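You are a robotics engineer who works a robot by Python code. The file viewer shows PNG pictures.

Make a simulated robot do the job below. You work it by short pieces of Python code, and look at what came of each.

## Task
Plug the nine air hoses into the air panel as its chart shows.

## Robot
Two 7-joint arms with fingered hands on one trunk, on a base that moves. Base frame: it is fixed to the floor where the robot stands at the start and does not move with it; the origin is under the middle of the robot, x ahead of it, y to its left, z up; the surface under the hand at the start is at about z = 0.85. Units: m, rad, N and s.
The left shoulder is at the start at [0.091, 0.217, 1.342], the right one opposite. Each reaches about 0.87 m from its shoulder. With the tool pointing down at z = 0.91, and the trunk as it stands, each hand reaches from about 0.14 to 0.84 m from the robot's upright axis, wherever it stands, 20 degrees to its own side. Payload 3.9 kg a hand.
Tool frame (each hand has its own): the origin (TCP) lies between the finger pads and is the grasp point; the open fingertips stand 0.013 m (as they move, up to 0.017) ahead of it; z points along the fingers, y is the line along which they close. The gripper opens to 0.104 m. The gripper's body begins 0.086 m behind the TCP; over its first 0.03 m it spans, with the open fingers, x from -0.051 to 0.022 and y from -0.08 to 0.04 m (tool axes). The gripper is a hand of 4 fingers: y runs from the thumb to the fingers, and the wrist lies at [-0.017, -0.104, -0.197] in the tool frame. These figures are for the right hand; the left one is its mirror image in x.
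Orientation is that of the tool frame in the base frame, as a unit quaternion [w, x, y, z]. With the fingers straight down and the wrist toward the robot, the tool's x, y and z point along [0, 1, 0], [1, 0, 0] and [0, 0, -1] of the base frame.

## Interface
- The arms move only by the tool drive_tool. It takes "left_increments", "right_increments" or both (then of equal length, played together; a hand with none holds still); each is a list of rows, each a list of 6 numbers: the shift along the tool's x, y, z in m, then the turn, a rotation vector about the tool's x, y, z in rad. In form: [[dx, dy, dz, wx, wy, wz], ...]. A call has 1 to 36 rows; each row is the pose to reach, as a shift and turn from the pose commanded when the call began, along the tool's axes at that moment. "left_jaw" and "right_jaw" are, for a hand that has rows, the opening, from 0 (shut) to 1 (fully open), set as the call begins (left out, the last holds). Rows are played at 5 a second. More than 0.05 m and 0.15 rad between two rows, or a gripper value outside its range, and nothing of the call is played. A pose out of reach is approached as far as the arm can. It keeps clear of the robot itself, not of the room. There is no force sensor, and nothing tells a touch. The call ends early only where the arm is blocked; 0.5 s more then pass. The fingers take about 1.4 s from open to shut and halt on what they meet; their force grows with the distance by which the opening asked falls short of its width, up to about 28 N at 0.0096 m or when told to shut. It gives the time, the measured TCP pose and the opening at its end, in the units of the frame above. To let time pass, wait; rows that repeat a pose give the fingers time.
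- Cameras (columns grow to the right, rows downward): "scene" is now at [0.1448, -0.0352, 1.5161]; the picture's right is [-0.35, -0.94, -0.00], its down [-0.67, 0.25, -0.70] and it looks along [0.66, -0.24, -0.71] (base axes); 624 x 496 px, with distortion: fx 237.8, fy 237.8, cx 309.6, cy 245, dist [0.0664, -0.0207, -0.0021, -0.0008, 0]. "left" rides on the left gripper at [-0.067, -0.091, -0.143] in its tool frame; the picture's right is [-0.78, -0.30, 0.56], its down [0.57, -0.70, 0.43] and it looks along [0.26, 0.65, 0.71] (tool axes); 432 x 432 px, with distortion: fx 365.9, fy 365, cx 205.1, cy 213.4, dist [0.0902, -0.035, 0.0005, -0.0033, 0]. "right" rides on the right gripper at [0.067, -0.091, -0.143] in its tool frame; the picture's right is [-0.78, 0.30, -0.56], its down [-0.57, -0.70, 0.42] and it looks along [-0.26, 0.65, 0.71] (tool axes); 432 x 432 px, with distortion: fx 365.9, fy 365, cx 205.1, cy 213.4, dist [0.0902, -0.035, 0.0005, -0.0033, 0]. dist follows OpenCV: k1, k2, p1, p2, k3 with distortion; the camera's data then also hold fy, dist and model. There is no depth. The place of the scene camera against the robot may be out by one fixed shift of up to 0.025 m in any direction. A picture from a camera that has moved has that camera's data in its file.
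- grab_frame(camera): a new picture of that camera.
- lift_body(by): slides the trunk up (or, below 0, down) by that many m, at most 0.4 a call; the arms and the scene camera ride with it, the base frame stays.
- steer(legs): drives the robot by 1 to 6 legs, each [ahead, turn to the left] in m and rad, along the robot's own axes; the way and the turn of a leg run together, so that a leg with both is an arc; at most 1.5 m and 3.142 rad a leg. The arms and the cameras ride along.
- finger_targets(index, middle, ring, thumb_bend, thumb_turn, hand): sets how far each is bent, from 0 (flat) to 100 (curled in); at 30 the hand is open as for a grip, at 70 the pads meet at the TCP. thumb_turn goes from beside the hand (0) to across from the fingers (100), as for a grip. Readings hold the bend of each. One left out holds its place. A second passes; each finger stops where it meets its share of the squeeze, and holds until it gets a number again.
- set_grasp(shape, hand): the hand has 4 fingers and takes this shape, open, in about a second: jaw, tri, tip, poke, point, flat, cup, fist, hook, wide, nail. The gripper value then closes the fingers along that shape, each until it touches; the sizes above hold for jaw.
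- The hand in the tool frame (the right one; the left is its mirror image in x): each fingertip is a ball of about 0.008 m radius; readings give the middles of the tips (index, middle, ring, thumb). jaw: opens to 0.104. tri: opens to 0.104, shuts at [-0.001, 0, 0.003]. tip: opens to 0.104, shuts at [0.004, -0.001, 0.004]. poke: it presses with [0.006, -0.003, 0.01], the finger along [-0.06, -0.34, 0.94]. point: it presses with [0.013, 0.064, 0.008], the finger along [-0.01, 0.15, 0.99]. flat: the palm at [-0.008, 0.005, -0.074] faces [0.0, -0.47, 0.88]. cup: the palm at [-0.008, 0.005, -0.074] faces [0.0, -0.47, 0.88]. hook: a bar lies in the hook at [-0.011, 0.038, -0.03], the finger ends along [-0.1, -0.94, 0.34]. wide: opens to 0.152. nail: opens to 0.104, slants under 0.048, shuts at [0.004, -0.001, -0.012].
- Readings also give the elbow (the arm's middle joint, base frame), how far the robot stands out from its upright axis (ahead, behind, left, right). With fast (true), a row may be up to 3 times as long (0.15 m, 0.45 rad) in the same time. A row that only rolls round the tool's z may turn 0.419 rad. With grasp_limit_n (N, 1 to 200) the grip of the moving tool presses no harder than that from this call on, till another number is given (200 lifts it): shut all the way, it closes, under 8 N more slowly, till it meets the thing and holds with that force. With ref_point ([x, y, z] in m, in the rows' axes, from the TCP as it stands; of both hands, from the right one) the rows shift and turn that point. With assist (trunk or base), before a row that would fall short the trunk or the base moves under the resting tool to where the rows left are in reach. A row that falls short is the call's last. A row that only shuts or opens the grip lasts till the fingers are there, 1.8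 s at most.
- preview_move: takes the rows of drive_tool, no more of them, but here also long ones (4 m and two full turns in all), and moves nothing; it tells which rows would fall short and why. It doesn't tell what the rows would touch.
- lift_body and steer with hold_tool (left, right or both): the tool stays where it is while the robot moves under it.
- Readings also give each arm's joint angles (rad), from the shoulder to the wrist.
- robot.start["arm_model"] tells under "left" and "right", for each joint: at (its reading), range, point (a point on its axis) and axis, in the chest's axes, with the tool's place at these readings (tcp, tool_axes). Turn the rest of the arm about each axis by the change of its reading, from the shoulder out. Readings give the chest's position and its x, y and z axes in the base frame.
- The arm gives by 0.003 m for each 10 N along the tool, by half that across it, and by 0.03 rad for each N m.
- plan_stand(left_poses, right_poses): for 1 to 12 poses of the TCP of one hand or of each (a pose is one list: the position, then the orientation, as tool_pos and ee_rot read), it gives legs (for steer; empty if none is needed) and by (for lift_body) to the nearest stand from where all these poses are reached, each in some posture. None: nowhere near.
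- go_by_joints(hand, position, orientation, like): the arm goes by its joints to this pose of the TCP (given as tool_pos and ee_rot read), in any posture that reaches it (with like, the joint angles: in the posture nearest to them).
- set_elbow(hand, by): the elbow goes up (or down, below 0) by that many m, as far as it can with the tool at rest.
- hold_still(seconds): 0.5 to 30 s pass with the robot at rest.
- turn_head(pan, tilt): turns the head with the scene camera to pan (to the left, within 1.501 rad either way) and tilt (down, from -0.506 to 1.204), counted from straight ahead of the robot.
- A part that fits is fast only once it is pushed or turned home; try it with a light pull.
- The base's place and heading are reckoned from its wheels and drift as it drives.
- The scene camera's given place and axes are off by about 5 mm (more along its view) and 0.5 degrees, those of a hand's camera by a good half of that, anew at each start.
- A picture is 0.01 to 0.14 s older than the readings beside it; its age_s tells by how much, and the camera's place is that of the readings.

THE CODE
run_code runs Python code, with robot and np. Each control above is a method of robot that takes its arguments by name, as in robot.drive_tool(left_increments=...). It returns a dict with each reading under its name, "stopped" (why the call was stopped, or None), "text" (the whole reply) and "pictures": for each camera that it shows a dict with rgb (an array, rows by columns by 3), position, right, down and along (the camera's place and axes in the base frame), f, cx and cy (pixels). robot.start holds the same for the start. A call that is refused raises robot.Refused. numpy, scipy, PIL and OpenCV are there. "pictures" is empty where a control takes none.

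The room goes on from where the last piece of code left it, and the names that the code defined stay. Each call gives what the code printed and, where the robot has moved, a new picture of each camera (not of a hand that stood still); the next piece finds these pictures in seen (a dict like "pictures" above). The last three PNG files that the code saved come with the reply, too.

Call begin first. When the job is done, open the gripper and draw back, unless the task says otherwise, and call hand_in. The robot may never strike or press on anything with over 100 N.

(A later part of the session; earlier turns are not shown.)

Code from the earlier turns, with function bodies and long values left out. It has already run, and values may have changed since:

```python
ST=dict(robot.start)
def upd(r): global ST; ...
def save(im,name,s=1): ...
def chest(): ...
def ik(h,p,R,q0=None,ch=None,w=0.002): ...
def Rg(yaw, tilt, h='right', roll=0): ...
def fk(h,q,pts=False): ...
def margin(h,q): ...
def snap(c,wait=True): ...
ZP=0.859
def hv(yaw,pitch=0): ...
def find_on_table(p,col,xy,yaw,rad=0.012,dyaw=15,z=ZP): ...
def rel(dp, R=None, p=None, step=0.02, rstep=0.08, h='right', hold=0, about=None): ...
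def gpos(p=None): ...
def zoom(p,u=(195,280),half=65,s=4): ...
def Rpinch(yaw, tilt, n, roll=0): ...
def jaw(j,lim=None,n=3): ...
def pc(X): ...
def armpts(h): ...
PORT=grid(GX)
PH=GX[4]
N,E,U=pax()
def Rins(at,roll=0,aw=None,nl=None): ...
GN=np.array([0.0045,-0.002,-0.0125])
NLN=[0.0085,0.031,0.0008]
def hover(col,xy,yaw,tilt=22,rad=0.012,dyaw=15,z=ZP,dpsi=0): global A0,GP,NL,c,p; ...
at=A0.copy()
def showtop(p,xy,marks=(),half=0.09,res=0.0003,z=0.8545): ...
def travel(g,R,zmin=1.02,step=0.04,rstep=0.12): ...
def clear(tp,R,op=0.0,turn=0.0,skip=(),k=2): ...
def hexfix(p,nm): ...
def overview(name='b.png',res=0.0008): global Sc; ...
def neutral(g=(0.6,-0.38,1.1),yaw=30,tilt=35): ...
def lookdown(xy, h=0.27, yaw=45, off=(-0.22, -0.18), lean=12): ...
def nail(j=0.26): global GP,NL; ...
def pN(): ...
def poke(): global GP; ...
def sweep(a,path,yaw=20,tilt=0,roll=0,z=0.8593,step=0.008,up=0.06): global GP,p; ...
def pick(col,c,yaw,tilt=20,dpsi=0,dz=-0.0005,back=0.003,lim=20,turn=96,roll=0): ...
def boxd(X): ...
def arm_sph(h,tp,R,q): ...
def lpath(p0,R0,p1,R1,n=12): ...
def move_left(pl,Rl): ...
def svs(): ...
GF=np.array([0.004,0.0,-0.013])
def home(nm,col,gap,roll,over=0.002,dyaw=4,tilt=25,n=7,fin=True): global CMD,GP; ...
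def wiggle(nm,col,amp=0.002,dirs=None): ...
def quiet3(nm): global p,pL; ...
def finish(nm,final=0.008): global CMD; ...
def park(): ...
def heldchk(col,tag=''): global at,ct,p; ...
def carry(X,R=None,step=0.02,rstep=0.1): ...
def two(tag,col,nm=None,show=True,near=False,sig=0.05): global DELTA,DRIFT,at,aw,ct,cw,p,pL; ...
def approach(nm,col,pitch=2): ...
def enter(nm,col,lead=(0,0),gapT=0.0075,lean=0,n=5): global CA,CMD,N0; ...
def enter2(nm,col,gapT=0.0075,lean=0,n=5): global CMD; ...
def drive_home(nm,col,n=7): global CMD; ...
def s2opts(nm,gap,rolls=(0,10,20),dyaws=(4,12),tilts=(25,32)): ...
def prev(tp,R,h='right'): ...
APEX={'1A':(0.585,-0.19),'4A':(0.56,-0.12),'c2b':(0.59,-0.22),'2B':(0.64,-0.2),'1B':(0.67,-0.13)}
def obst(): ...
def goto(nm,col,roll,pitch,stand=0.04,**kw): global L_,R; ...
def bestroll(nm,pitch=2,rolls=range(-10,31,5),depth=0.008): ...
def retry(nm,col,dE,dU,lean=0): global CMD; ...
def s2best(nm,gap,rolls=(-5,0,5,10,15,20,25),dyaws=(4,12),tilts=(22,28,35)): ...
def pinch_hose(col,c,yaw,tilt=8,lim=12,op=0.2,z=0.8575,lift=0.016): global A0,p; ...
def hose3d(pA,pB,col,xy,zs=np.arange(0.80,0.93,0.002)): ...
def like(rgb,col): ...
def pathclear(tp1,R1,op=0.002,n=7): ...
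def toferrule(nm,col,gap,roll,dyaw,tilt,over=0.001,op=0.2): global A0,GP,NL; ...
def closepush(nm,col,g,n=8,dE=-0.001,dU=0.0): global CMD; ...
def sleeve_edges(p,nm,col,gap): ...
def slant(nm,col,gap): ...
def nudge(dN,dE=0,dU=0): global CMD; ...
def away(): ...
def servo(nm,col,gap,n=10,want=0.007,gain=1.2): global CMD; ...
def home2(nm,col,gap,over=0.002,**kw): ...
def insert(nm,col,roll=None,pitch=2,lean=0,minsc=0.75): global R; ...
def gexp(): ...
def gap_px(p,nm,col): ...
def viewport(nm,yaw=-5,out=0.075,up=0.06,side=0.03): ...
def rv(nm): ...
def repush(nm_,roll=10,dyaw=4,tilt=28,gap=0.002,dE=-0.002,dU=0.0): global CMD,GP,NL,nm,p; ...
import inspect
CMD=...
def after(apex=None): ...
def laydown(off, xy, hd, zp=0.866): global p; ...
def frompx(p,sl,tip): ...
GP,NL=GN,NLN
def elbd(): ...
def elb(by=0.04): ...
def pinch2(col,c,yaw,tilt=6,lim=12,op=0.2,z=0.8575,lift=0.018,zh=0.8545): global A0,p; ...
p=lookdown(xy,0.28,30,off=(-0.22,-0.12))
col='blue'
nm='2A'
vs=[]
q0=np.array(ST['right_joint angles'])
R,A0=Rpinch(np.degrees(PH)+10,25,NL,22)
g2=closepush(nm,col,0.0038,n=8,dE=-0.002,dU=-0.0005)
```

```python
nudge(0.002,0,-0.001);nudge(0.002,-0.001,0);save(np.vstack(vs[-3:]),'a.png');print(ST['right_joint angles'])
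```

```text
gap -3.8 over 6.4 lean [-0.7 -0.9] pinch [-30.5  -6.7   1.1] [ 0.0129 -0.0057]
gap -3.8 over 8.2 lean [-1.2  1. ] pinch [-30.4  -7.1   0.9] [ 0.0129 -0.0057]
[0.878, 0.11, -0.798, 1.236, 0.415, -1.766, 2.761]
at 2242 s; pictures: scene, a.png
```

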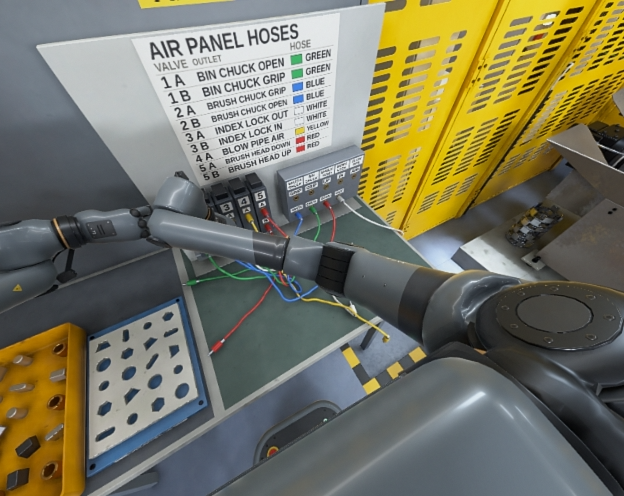

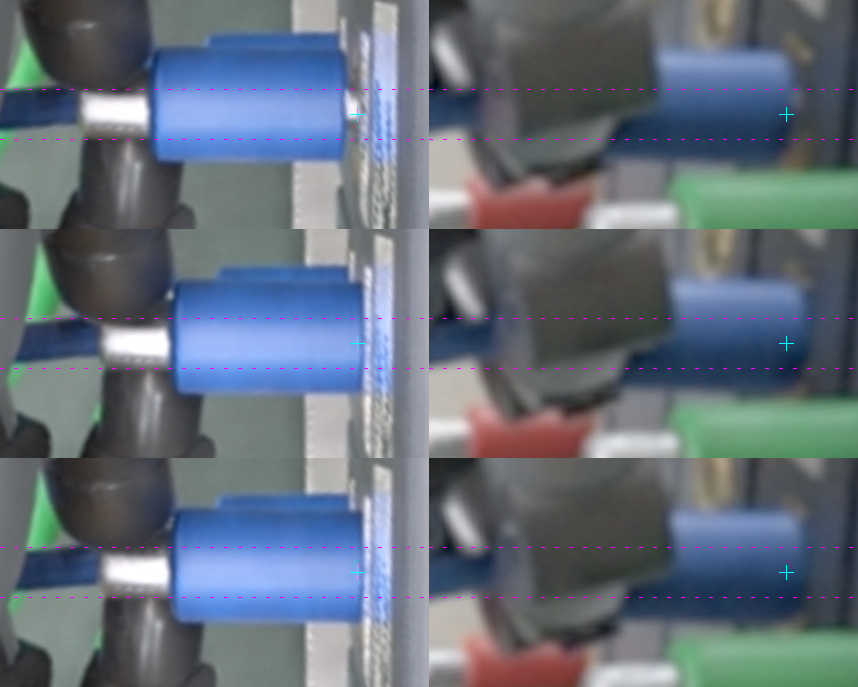

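```python
finish(nm);save(np.vstack(vs[-3:]),'a.png')
rel(-N*0.04+U*0.04);rel(-N*0.04-E*0.03+U*0.04,h='left',step=0.03);park();APEX[nm]=(0.55,-0.16)
rel(np.array([0.62,-0.28,1.13])-gpos(),Rg(20,35),about=GP,step=0.03,rstep=0.12);print(elbd());elb();neutral();overview()
```

```text
final pinch [-30.2  -7.2   0.6] [ 0.0079  0.0129 -0.0117  0.0016 -0.0057 -0.0147] cam [-0.0051  0.0323  1.1851]
pull pinch [-32.6  -9.2   1. ] [ 0.0078  0.0121 -0.0115  0.0023 -0.0043 -0.0151] cam [-0.0079  0.0298  1.1854]
free pinch [-74.9  -4.2  64.8] [ 0.0088  0.0204 -0.0116  0.0001 -0.0213 -0.0133] cam [-0.0522  0.0358  1.2487]
left direct [0.11  0.168 0.102]
[0.194, 1.815, -1.0, 2.412, 0.92, 0.522, -1.524]
[ 0.182 -0.488]
elbow [ 0.182 -0.488] [0.527, 1.297, -0.934, 2.388, 0.262, -1.461, 2.506]
ik [-0.11  0.5  -0.05  2.24  0.13 -1.27  1.36] 0.0
[-0.127, 0.665, -0.103, 2.239, 0.18, -1.22, 1.513] [0.1156, -0.363, 1.116]
at 2262 s; pictures: scene, right, left, a.png, b.png
```

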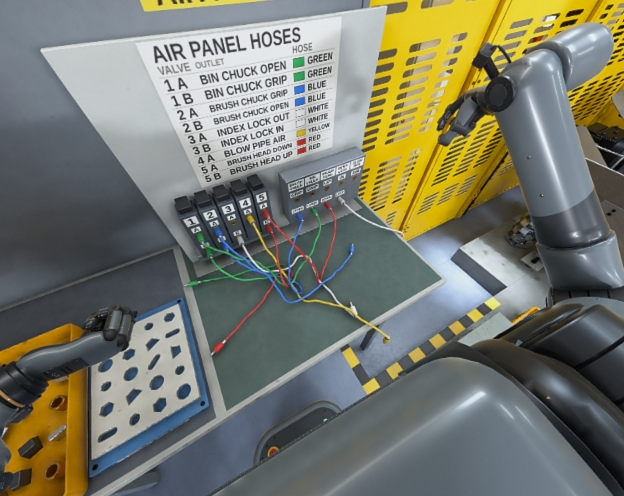

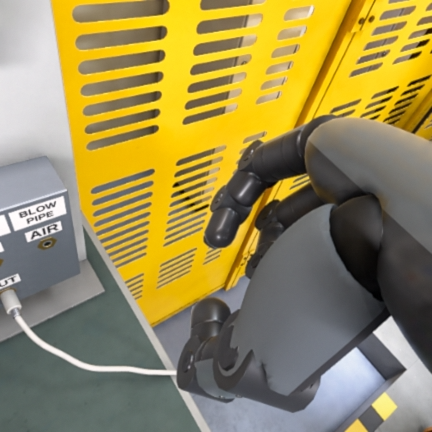

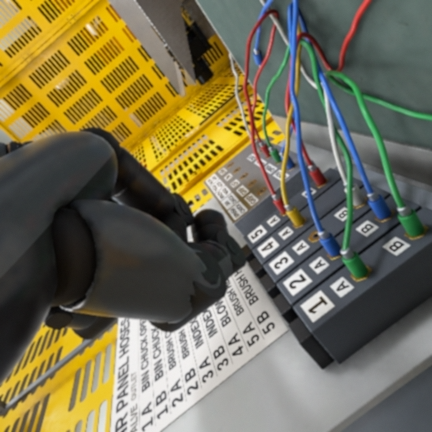

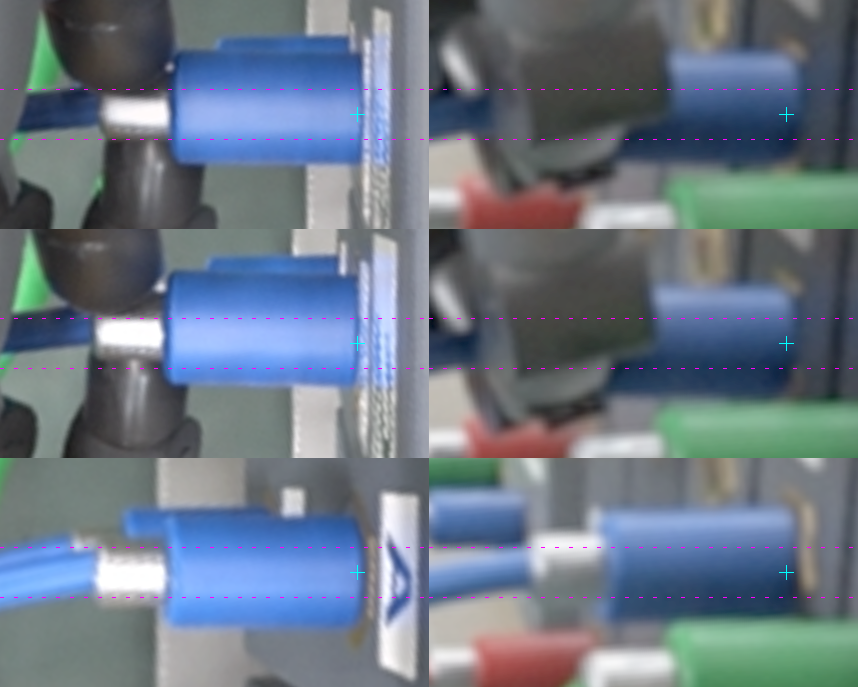

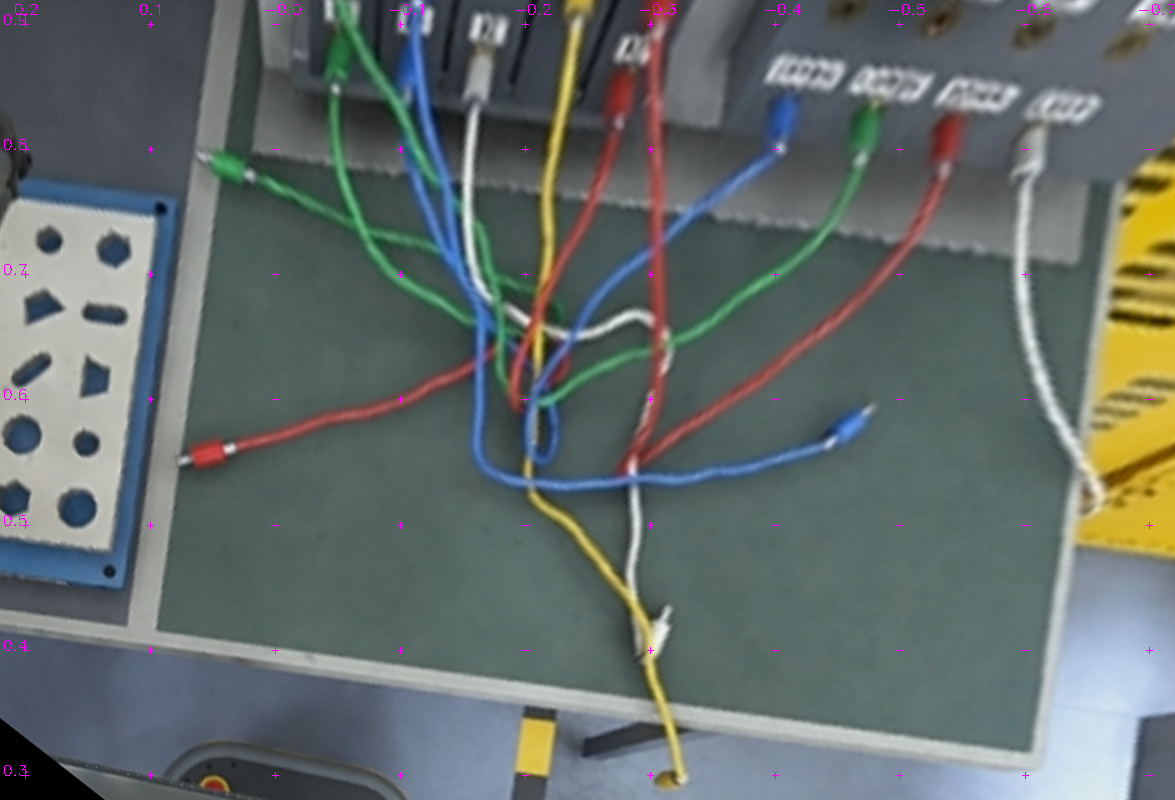

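```python
print(ST['chest position'])
neutral((0.58,-0.42,1.06),10,25);col='blue'
c,yaw,sc_=hover(col,(0.579,-0.459),-50,22,0.012,15,dpsi=18);save(zoom(p,(195,255),120,2),'a.png');print(elbd())
```

```text
[0.137, 0.0407, 1.347]
ik [-0.04  0.27 -0.05  2.09 -0.26 -1.48  1.42] 0.0
[-0.03, 0.23, -0.035, 2.086, -0.279, -1.477, 1.386] [0.1657, -0.2589, 1.0661]
hover [ 0.5752 -0.455   0.859 ] -51.7 0.85 [0.147, 0.141, -0.136, 1.447, -0.49, -1.731, 2.429]
[ 0.142 -0.258]
at 2268 s; pictures: scene, right, a.png
```

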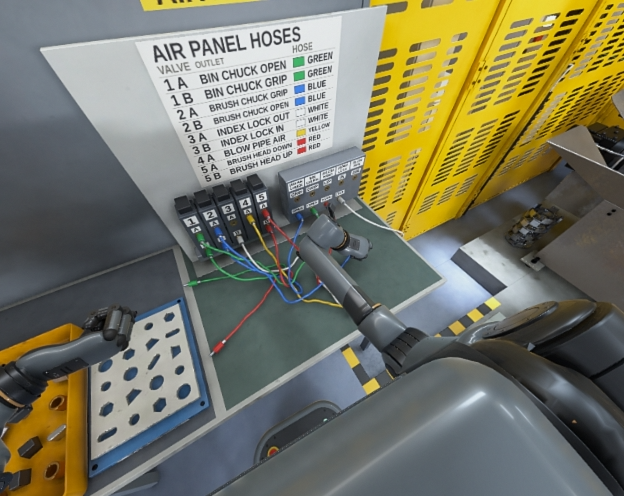

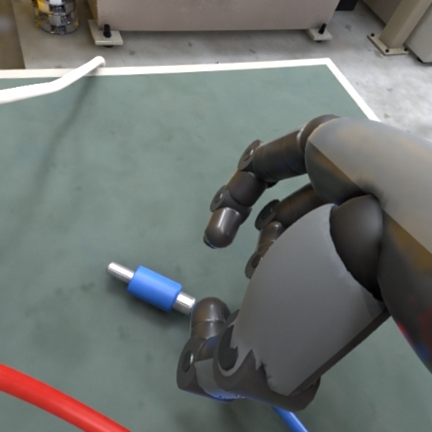

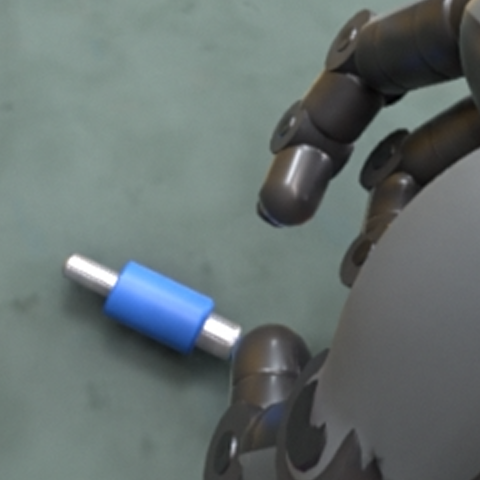

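```python
upd(robot.set_elbow(hand='right',by=0.012));print(elbd(),ST['right_joint angles'])
p=snap('right');c,yaw,sc_=find_on_table(p,col,c,yaw,0.003,0);print(c,yaw,sc_)
pick(col,c,yaw,26,14,back=0.004,lim=26,turn=97.5,dz=-0.001);print(elbd())
```

```text
[ 0.145 -0.305] [0.154, 0.316, -0.304, 1.487, -0.278, -1.796, 2.567]
[ 0.5755 -0.4549  0.859 ] -51.8678214508622 0.8509424328804016
clear [(87.4, 'cam', 'c2b'), (95.3, 'cam', 'outlets')] 0.37
down 0.76 [-0.0052  0.0004  0.0005] [0.229, 0.288, -0.316, 1.244, -0.279, -1.66, 2.749]
held 0.8 [ 10.4  -3.6 -12. ] [16.9  4.3] ahead 2.0 up -0.7 gap 24.5 0.0088
[ 0.008   0.0081 -0.0128  0.0096 -0.0163 -0.0138]
[ 0.167 -0.295]
at 2277 s; pictures: scene, right, a.png
```

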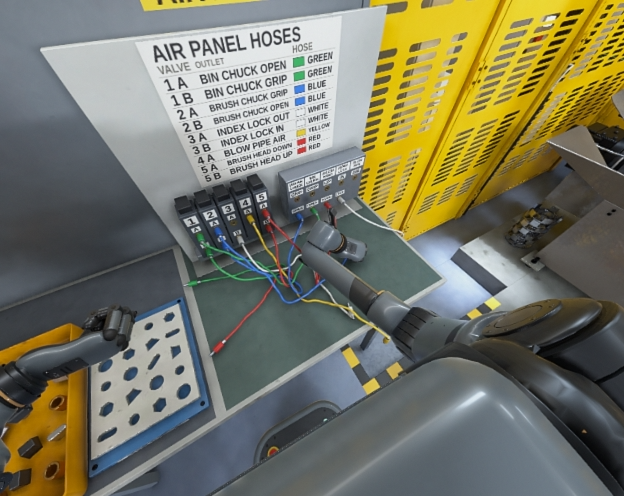

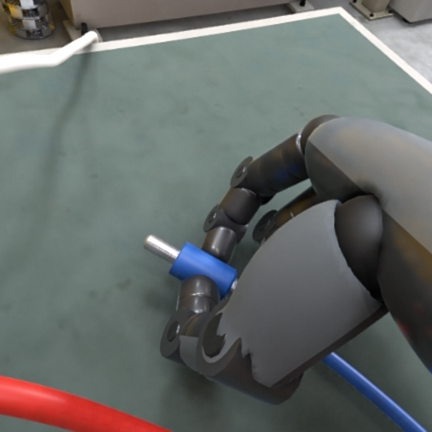

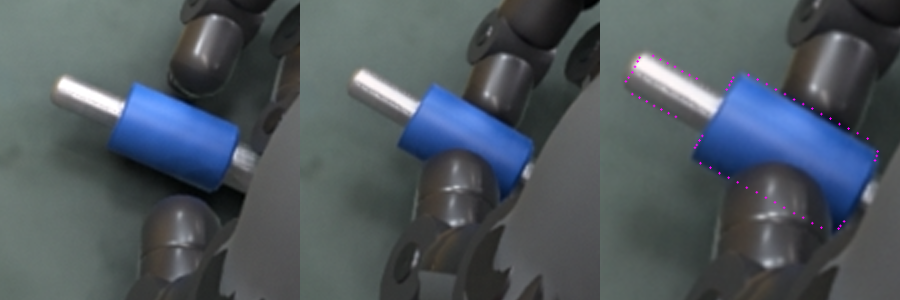

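```python
nm='c1t';vs=[];ims=[]
carry([0.585,-0.44,0.99],Rins(at,5,hv(-20,2)),step=0.015);o=[heldchk(col)];print(elbd())
carry(PORT[nm]-N*0.10+U*0.008,Rins(at,12,hv(np.degrees(PH),2)),step=0.012);o.append(heldchk(col));print(elbd(),ST['right_joint angles'])
print(bestroll(nm,2));roll=12
sc_=goto(nm,col,roll,2,stand=0.035);print(sc_)
if sc_: save(ims[-1],'a.png')
```

```text
held  2282.8 0.73 [ 5.1 14.6] ahead 1.7 up -1.4 gap 23.8 [ 0.584 -0.437  0.99 ]
[ 0.126 -0.361]
held  2288.8 0.77 [-11.9  25.6] ahead 3.1 up 1.9 gap 22.7 [ 0.659 -0.342  1.027]
[ 0.204 -0.342] [0.365, 0.492, -0.41, 1.768, 0.098, -1.813, 1.754]
[((-16.0, 'cam', 'caps'), -10), ((-14.0, 'ixMCP', 'outlets'), -5), ((-14.0, 'ixMCP', 'outlets'), 0), ((-14.0, 'ixMCP', 'outlets'), 5), ((-14.0, 'ixMCP', 'outlets'), 10), ((-14.0, 'ixMCP', 'outlets'), 15), ((-14.0, 'ixMCP', 'outlets'), 20), ((-14.0, 'ixMCP', 'outlets'), 25), ((-14.0, 'ixMCP', 'outlets'), 30)]
10
clear at 8mm [(-14.0, 'ixMCP', 'outlets'), (-9.0, 'ixPIP', 'outlets'), (-1.5, 'palm', 'outlets')] margin 0.57
(0.3, 18, 3, 175) [0.045 0.037 0.06 ] 0.73 [ 0.52  0.32 -0.98  1.33 -0.5   0.33 -1.35]
(0.3, 18, 3, 200) [0.045 0.038 0.065] 0.62 [ 0.41  0.21 -0.87  1.22 -0.68  0.45 -1.78]
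left direct [0.045 0.037 0.062]
mv err [-0.0039  0.0032  0.0044] 0.009 ["left joints allow a turn about the tool's z of: [0.873, -1.396]", 'trunk travel left (down, up): [-0.8, 0.14]']
standoff 2293.5 0 0 tip [-35.1   5.8   2. ] dir [-9.5  5.6] sc 0.9 [-18.1  33.9] ahead 2.8 up 1.1 gap 23.6 drift [7.2 1.3]
[0.599, 0.496, -0.527, 1.466, 0.209, -1.826, 1.484]
0.9034344553947449
at 2294 s; pictures: scene, right, left, a.png
```

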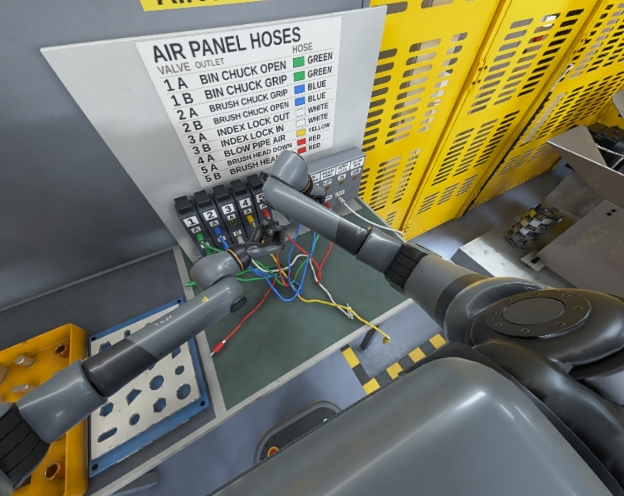

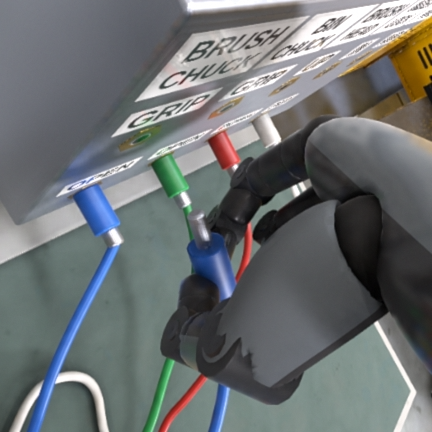

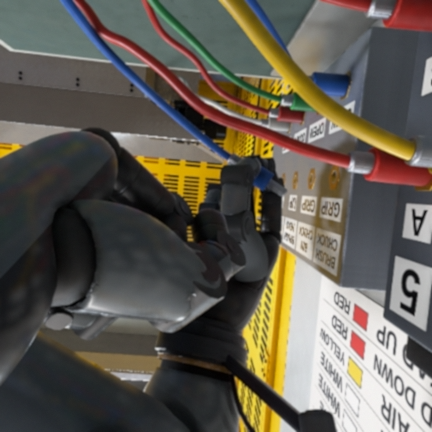

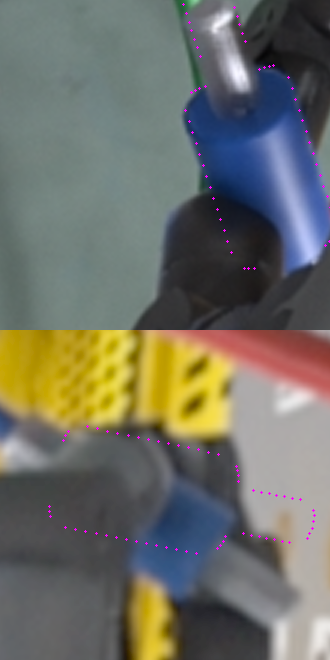

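```python
print(clear(p['tp'],p['tR'],0,0.008,k=3))
rel(-N*0.06,step=0.012);R,_=Rpinch(15,12,NLN)
rel(np.array([0.56,-0.45,0.97])-gpos(),R,about=GP,step=0.015);p=snap('right');i0=zoom(p,(205,265),75,2)
rel(np.array([0.54,-0.46,0.895])-gpos(),step=0.012);p=snap('right');save(np.hstack([i0,zoom(p,(205,265),75,2)]),'a.png');print(elbd(),p['tips'][[0,3]].ravel())
```

```text
[(23.5, 'ixMCP', 'outlets'), (28.0, 'ixPIP', 'outlets'), (39.8, 'palm', 'outlets')]
[ 0.077 -0.39 ] [ 0.0072  0.0028 -0.0152  0.0093 -0.0109 -0.0146]
at 2302 s; pictures: scene, right, a.png
```

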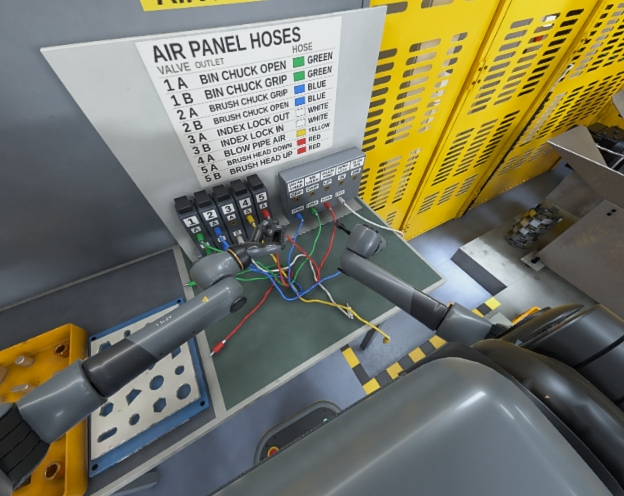

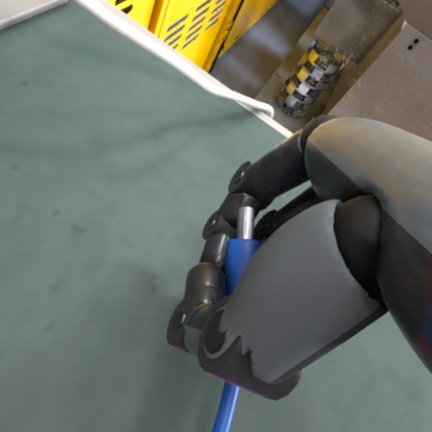

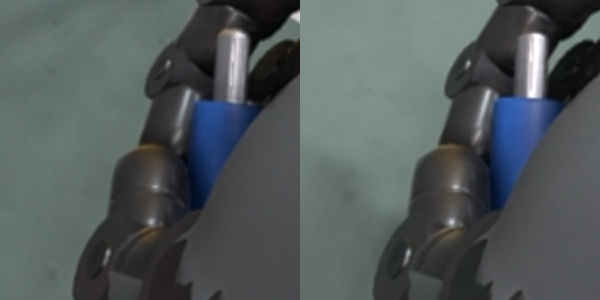

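```python
rel([0,0,0.864-gpos(p)[2]],step=0.008);p=snap('right');i0=p['rgb']
jaw(0.6,200);p=snap('right');i1=p['rgb'];rel([0,0,0.025],step=0.008);p=snap('right');save(np.hstack([i0,i1,p['rgb']]),'a.png')
```

```text
at 2307 s; pictures: scene, right, a.png
```

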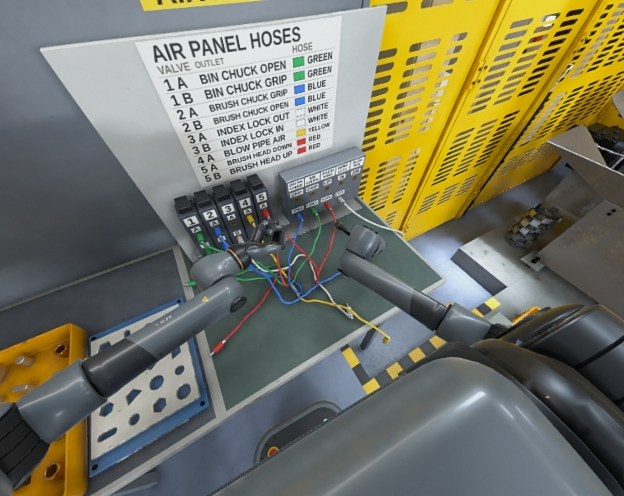

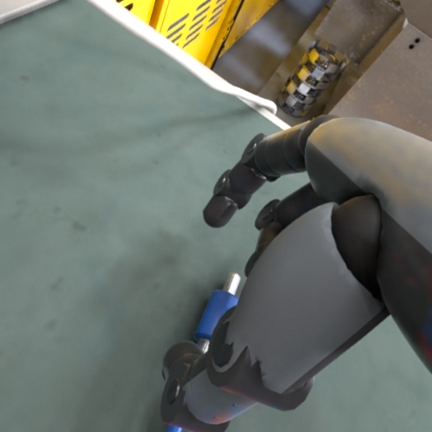

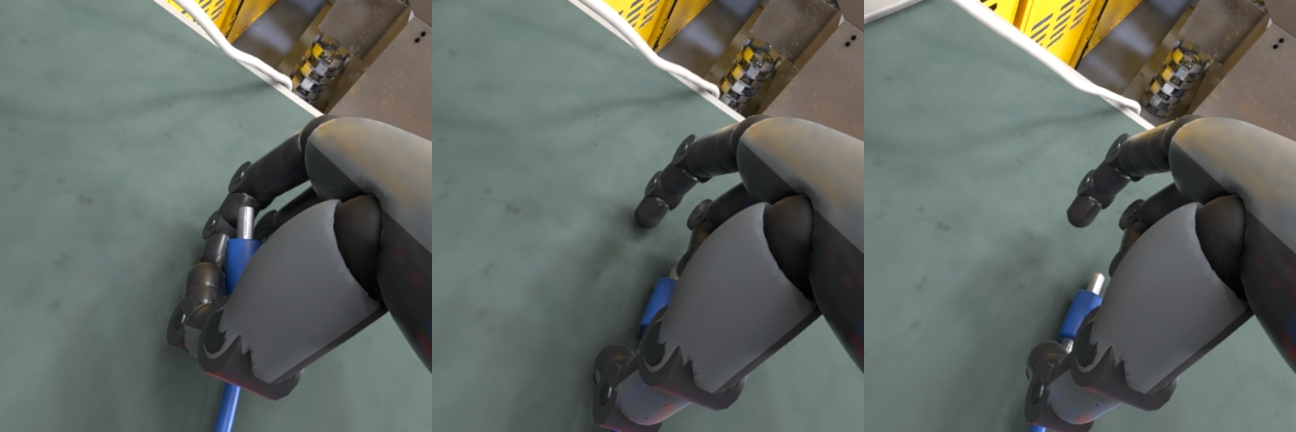

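```python
rel([0,0,0.05]);nail();rel(-N*0.04-E*0.03+U*0.05,h='left',step=0.03);park()
xy=(0.53,-0.45);p=lookdown(xy,0.24,30,off=(-0.2,-0.15));save(showtop(p,xy,half=0.1,res=0.0003),'a.png');print(elbd())
```

```text
left direct [0.122 0.124 0.166]
mv err [-0.001   0.0007 -0.0033] 0.015 ["left joints allow a turn about the tool's z of: [0.349, -3.142]", 'trunk travel left (down, up): [-0.8, 0.14]']
[0.147, 1.801, -0.963, 2.395, 0.887, 0.538, -1.497]
[-0.011 -0.441]
at 2318 s; pictures: scene, right, left, a.png
```

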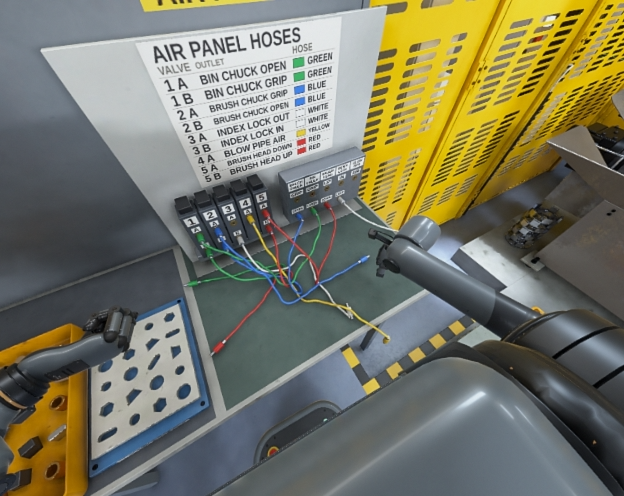

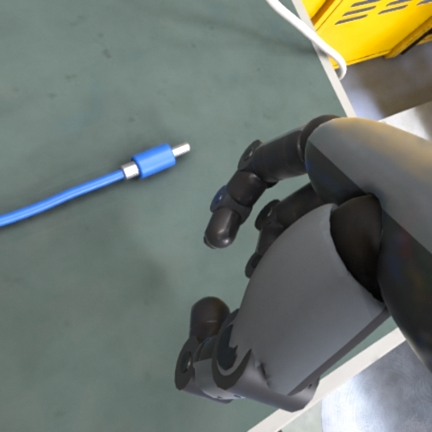

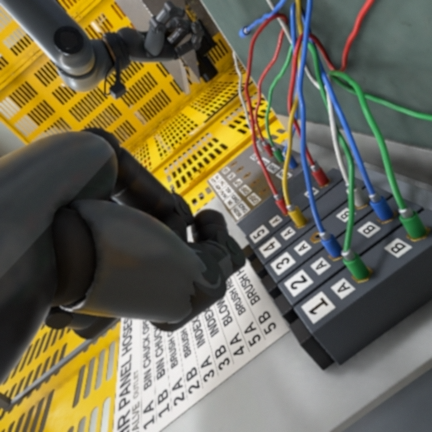

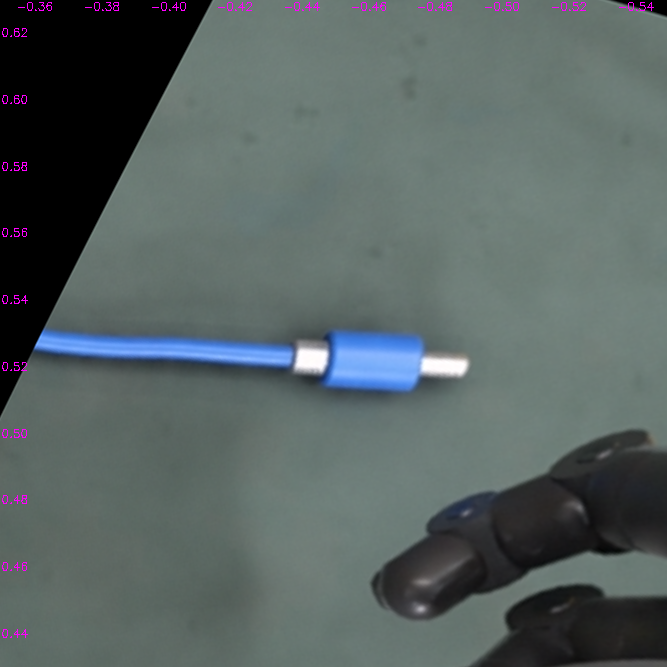

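```python
poke()
cc=np.array([0.523,-0.446]);arc=[cc+0.034*hv(a)[:2] for a in(-128,-105,-85,-65,-48,-35)]
ims_=sweep(arc[0],arc[1:],yaw=20,tilt=5,step=0.006);save(ims_,'b.png')
nail();xy=(0.53,-0.45);p=lookdown(xy,0.24,30,off=(-0.2,-0.15));save(showtop(p,xy,half=0.1,res=0.0003),'a.png');print(elbd())
```

```text
down [ 0.5027 -0.472   0.8586] [ 0.0073 -0.0003  0.0026] [ 0.0073 -0.0003  0.0026]
end [ 0.5519 -0.4658  0.8587] [ 0.0073 -0.0003  0.0026]
[-0.013 -0.43 ]
at 2336 s; pictures: scene, b.png, a.png
```

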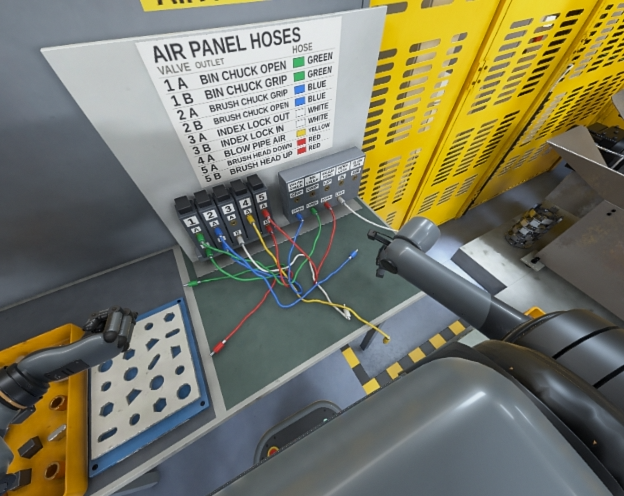

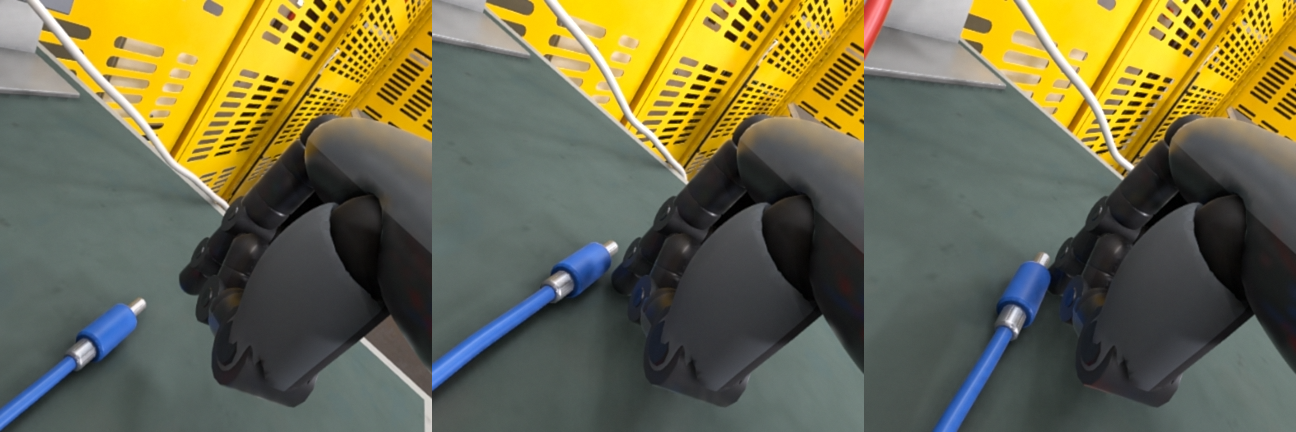

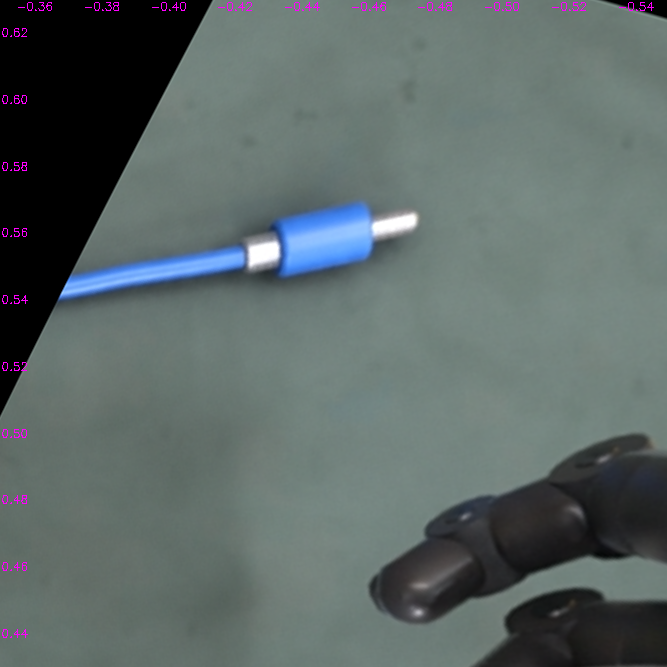

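```python
c,yaw,sc_=find_on_table(p,col,(0.558,-0.446),-78,0.006,8);print(c,yaw,sc_)
q=np.array(ST['right_joint angles'])
for yw in(60,85,102,120,140,160,175):
    R,_=Rpinch(yw,4,NLN);q,e=ik('right',c-R@GN,R,q0=q);print(yw,round(margin('right',q),2),round(e,4),q.round(2),clear(c-R@GN,R,0.003,k=1))
```

```text
[ 0.5558 -0.4451  0.859 ] -77.41309810262035 0.6701651811599731
60 0.85 0.0 [-0.09  0.76 -0.43  1.66  0.05 -0.91  1.28] [(115.1, 'ixMCP', 'c3b')]
85 0.86 0.0 [ 0.04  1.12 -0.73  1.65  0.31 -0.51  1.13] [(108.9, 'ixPIP', 'c3b')]
102 0.88 0.0 [ 0.16  1.22 -0.87  1.63  0.68 -0.32  0.68] [(108.9, 'ixPIP', 'c3b')]
120 0.96 0.0 [ 0.04  0.98 -0.4   1.55  1.28 -0.66 -0.41] [(100.0, 'rMCP', 'c4b')]
140 1.02 0.0 [ 0.14  0.85 -0.26  1.38  1.46 -0.98 -0.95] [(90.3, 'rMCP', 'c3b')]
160 0.82 0.0 [ 0.32  0.87 -0.38  1.18  1.63 -1.18 -1.33] [(86.7, 'rMCP', 'c3b')]
175 0.69 0.0 [ 0.47  0.87 -0.53  1.01  1.72 -1.31 -1.6 ] [(90.0, 'rMCP', 'c3b')]
at 2336 s; pictures: none, as the robot has not moved
```

```python
def turnplug(col,c,yaw,hy,c2,yaw2,tilt=4,lim=10,lift=0.006):
    global p
    R,_=Rpinch(hy,tilt,NL);travel(c+[0,0,0.035],R,zmin=min(gpos()[2],1.0),rstep=0.1);print(ST['right_joint angles'],elbd())
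    p=snap('right');rel(c+[0,0,0.016]-gpos(p),None,p,step=0.01);p=snap('right');o=[zoom(p,(205,275),75,2)]
    c_,_,s_=find_on_table(p,col,c,yaw,0.003,0);print(c_,s_)
    if s_>0.5 and np.linalg.norm(c_-c)<0.006: c=c_
    rel(c+[0,0,0.0003]-gpos(p),None,p,step=0.005);jaw(0,lim);rel([0,0,lift],step=0.004);p=snap('right');o.append(zoom(p,(205,275),75,2));print(ST['right_gripper_width'])
    R,_=Rpinch(hy+yaw2-yaw,tilt,NL);rel(np.r_[c2[:2],gpos()[2]]-gpos(),R,about=GP,step=0.006,rstep=0.06);p=snap('right');o.append(zoom(p,(205,275),75,2));print(ST['right_joint angles'],gpos(p))
    rel([0,0,ZP+0.0008-gpos(p)[2]],None,p,step=0.004);jaw(0.26,200);rel([0,0,0.02],step=0.01);p=snap('right');o.append(zoom(p,(205,275),75,2));rel([0,0,0.05])
    return np.hstack(o)
save(turnplug(col,c,yaw,yaw+180,np.array([0.54,-0.455]),-10),'a.png')
```

```text
[-0.084, 0.981, -0.33, 1.735, 0.852, -0.668, 0.199] [ 0.077 -0.461]
[ 0.5566 -0.4461  0.859 ] 0.772112250328064
0.0097
[0.386, 0.929, -0.483, 1.117, 1.744, -1.269, -1.513] [ 0.5416 -0.4552  0.865 ]
at 2358 s; pictures: scene, right, a.png
```

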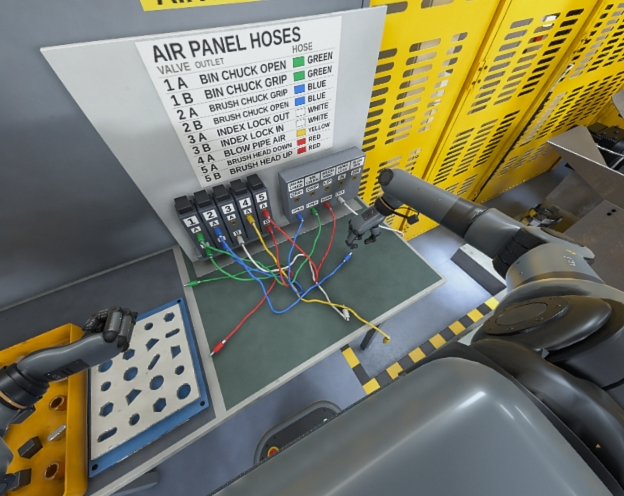

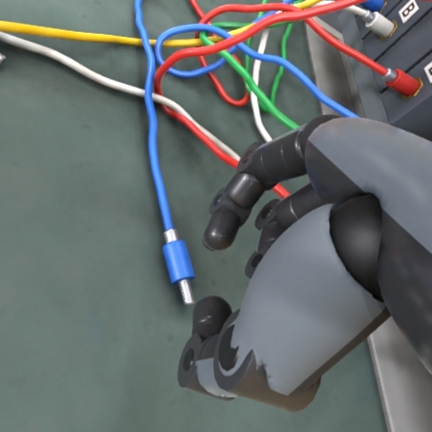

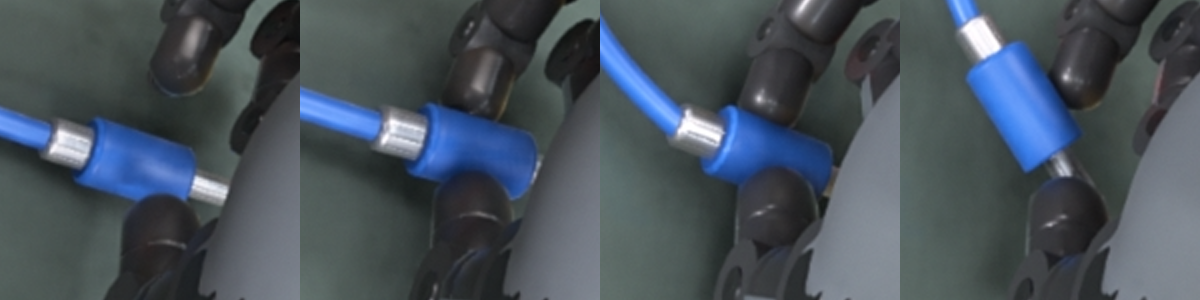

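```python
R,_=Rpinch(100,10,NLN);rel([0,0,0.04],R,about=GP,rstep=0.12);R,_=Rpinch(40,15,NLN);rel([0,0,0.0],R,about=GP,rstep=0.12);print(ST['right_joint angles'],elbd())
xy=(0.55,-0.42);p=lookdown(xy,0.27,30,off=(-0.15,-0.15));save(showtop(p,xy,half=0.13,res=0.0004),'a.png');print(elbd())
```

```text
[-0.201, 0.866, -0.229, 2.005, 0.185, -1.185, 1.566] [ 0.045 -0.441]
[ 0.009 -0.45 ]
at 2365 s; pictures: scene, right, a.png
```

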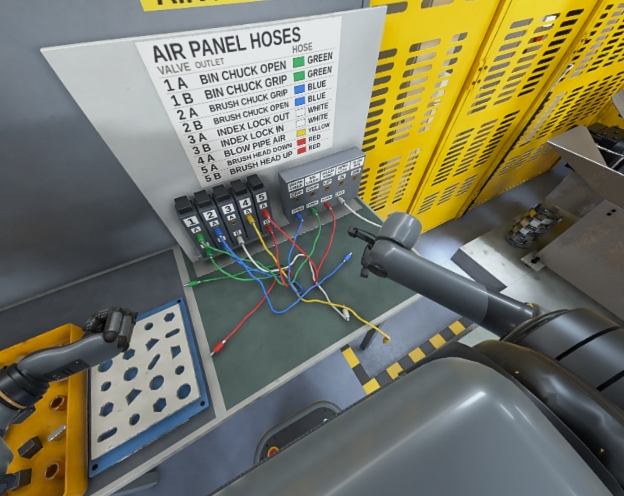

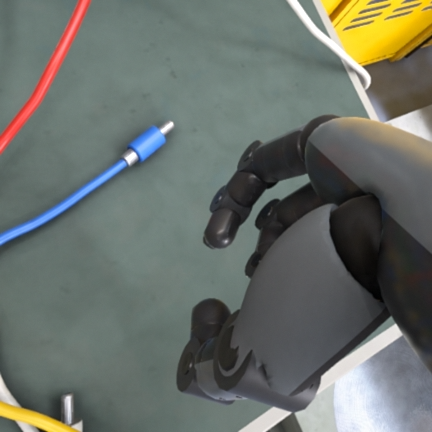

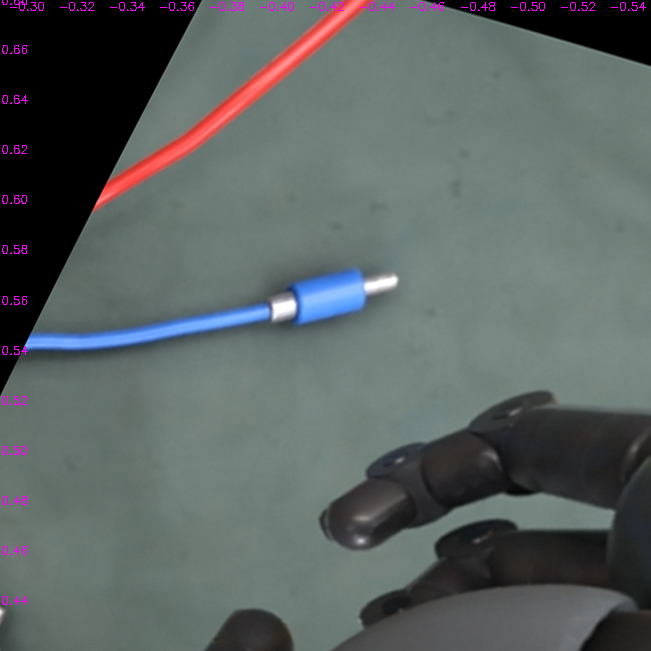

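```python
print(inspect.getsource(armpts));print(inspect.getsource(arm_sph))
c,yaw,sc_=find_on_table(p,col,(0.561,-0.42),-77,0.006,8);print(c,yaw,sc_)
for yw in(-45,-55,-65,-75):
  for q0 in([0.3,0.2,-0.2,1.2,-0.4,-1.7,2.6],[0.8,-0.1,1.0,0.7,-1.3,-1.55,2.4]):
    R,_=Rpinch(yw,20,NLN);q,e=ik('right',c-R@GN,R,q0=np.array(q0));print(yw,round(margin('right',q),2),round(e,4),q.round(2),clear(c-R@GN,R,0.003,k=1),np.round(armpts('right',q),3).tolist())
```

```text
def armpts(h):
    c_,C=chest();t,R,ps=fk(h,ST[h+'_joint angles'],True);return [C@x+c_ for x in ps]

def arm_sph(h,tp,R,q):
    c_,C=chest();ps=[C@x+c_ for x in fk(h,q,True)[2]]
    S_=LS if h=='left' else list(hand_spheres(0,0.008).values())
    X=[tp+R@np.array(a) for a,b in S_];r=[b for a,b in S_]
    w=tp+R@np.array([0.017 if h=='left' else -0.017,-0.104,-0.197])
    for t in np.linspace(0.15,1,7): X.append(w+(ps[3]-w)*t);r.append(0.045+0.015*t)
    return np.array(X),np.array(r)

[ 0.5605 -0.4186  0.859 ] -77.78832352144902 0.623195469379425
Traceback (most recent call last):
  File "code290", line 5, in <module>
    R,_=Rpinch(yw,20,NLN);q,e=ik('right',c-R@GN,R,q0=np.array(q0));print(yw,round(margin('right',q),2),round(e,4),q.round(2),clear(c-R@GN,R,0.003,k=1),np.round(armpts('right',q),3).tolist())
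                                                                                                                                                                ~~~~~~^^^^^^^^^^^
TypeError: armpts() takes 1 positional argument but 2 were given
at 2365 s; pictures: none, as the robot has not moved
```

```python
def elq(q):
    c_,C=chest();e=C@fk('right',q,True)[2][3]+c_;x,y,h=ST['robot x, y, heading'];d=e[:2]-[x,y];return np.round([d@[np.cos(h),np.sin(h)],d@[-np.sin(h),np.cos(h)],e[2]],3)
print(ST['stands out'])
for yw in(-45,-55,-65,-75):
  for q0 in([0.3,0.2,-0.2,1.2,-0.4,-1.7,2.6],[0.8,-0.1,1.0,0.7,-1.3,-1.55,2.4]):
    R,_=Rpinch(yw,20,NLN);q,e=ik('right',c-R@GN,R,q0=np.array(q0));print(yw,round(margin('right',q),2),round(e,4),q.round(2),clear(c-R@GN,R,0.003,k=1),elq(q))
```

```text
[0.46, 0.235, 0.583, 0.528]
-45 0.3 0.0 [ 0.3  -0.1   0.15  1.13 -0.74 -1.66  2.55] [(84.7, 'cam', 'c2b')] [ 0.183 -0.194  1.08 ]
-45 0.3 0.0 [ 0.3  -0.1   0.15  1.13 -0.74 -1.66  2.55] [(84.7, 'cam', 'c2b')] [ 0.183 -0.194  1.08 ]
-55 0.25 0.0 [ 0.42 -0.15  0.32  1.02 -0.82 -1.69  2.67] [(79.4, 'cam', 'c2b')] [ 0.21  -0.18   1.094]
-55 0.25 0.0 [ 0.42 -0.15  0.32  1.02 -0.82 -1.69  2.67] [(79.4, 'cam', 'c2b')] [ 0.21  -0.18   1.094]
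-65 0.2 0.0 [ 0.56 -0.2   0.57  0.89 -0.95 -1.69  2.78] [(69.6, 'wrist2', 'outlets')] [ 0.241 -0.166  1.115]
-65 0.2 0.0 [ 0.56 -0.2   0.57  0.89 -0.95 -1.69  2.78] [(69.6, 'wrist2', 'outlets')] [ 0.241 -0.166  1.115]
-75 0.11 0.0 [ 0.8  -0.25  1.09  0.74 -1.3  -1.61  2.89] [(50.5, 'wrist2', 'outlets')] [ 0.28  -0.151  1.151]
-75 0.11 0.0 [ 0.8  -0.25  1.09  0.74 -1.3  -1.61  2.89] [(50.5, 'wrist2', 'outlets')] [ 0.28  -0.151  1.151]
at 2365 s; pictures: none, as the robot has not moved
```

```python
c,yaw,sc_=hover(col,c[:2],yaw,20,0.006,8,dpsi=36);print(elbd())
if elbd()[1]>-0.285: upd(robot.set_elbow(hand='right',by=0.01));print(elbd(),ST['right_joint angles'])
p=snap('right');c,yaw,sc_=find_on_table(p,col,c,yaw,0.003,0);print(c,yaw,sc_);save(zoom(p,(195,255),120,2),'a.png')
```

```text
hover [ 0.5592 -0.4175  0.859 ] -77.5 0.87 [0.197, 0.009, -0.108, 1.393, -0.565, -1.861, 2.55]
[ 0.159 -0.224]
[ 0.16  -0.272] [0.204, 0.213, -0.319, 1.443, -0.283, -1.95, 2.717]
[ 0.5593 -0.4178  0.859 ] -77.59085577976055 0.8838950395584106
at 2372 s; pictures: scene, right, a.png
```

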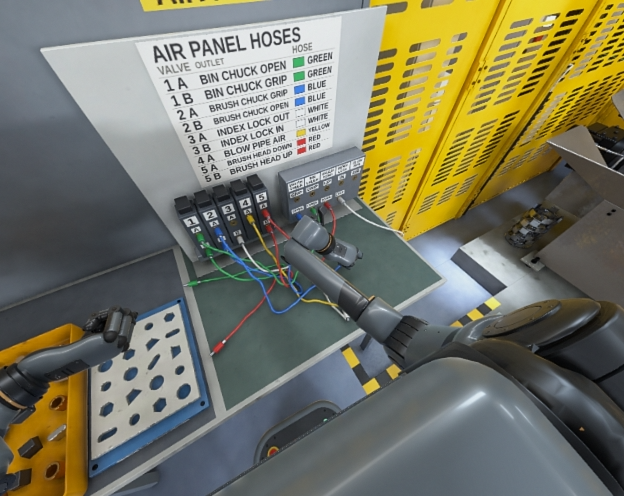

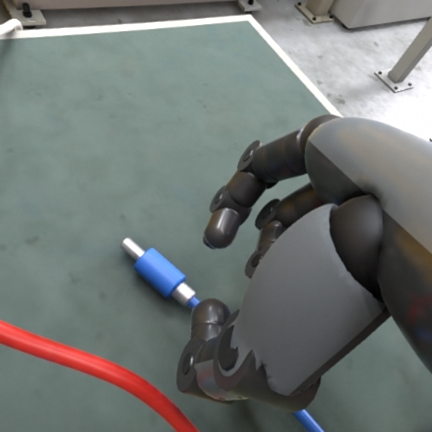

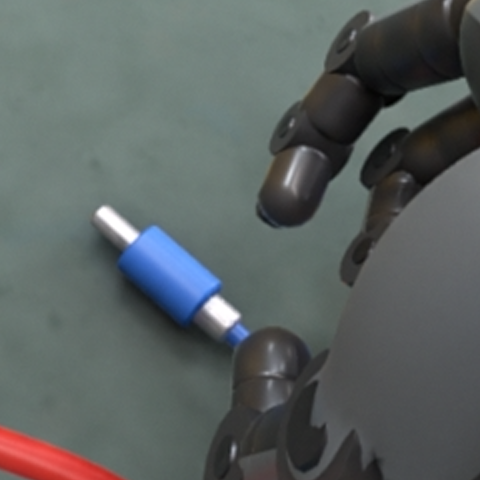

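```python
upd(robot.set_elbow(hand='right',by=-0.005));p=snap('right');print(elbd(),ST['right_joint angles'])
pick(col,c,yaw,20,30,back=0.001,lim=26,turn=97.5,dz=0.0012);print(elbd())
```

```text
[ 0.16  -0.272] [0.206, 0.211, -0.316, 1.443, -0.283, -1.95, 2.712]
clear [(83.9, 'cam', 'c2b'), (91.9, 'wrist2', '5A')] 0.29
down 0.8 [ 0.0008 -0.0008  0.0018] [0.281, 0.199, -0.264, 1.208, -0.246, -1.838, 2.806]
held 0.79 [ 12.3  -2.3 -10.2] [9.2 9.9] ahead 1.9 up -1.3 gap 25.4 0.0109
[ 0.0086  0.009  -0.0107  0.0129 -0.0159 -0.0131]
[ 0.183 -0.267]
at 2380 s; pictures: scene, right, a.png
```

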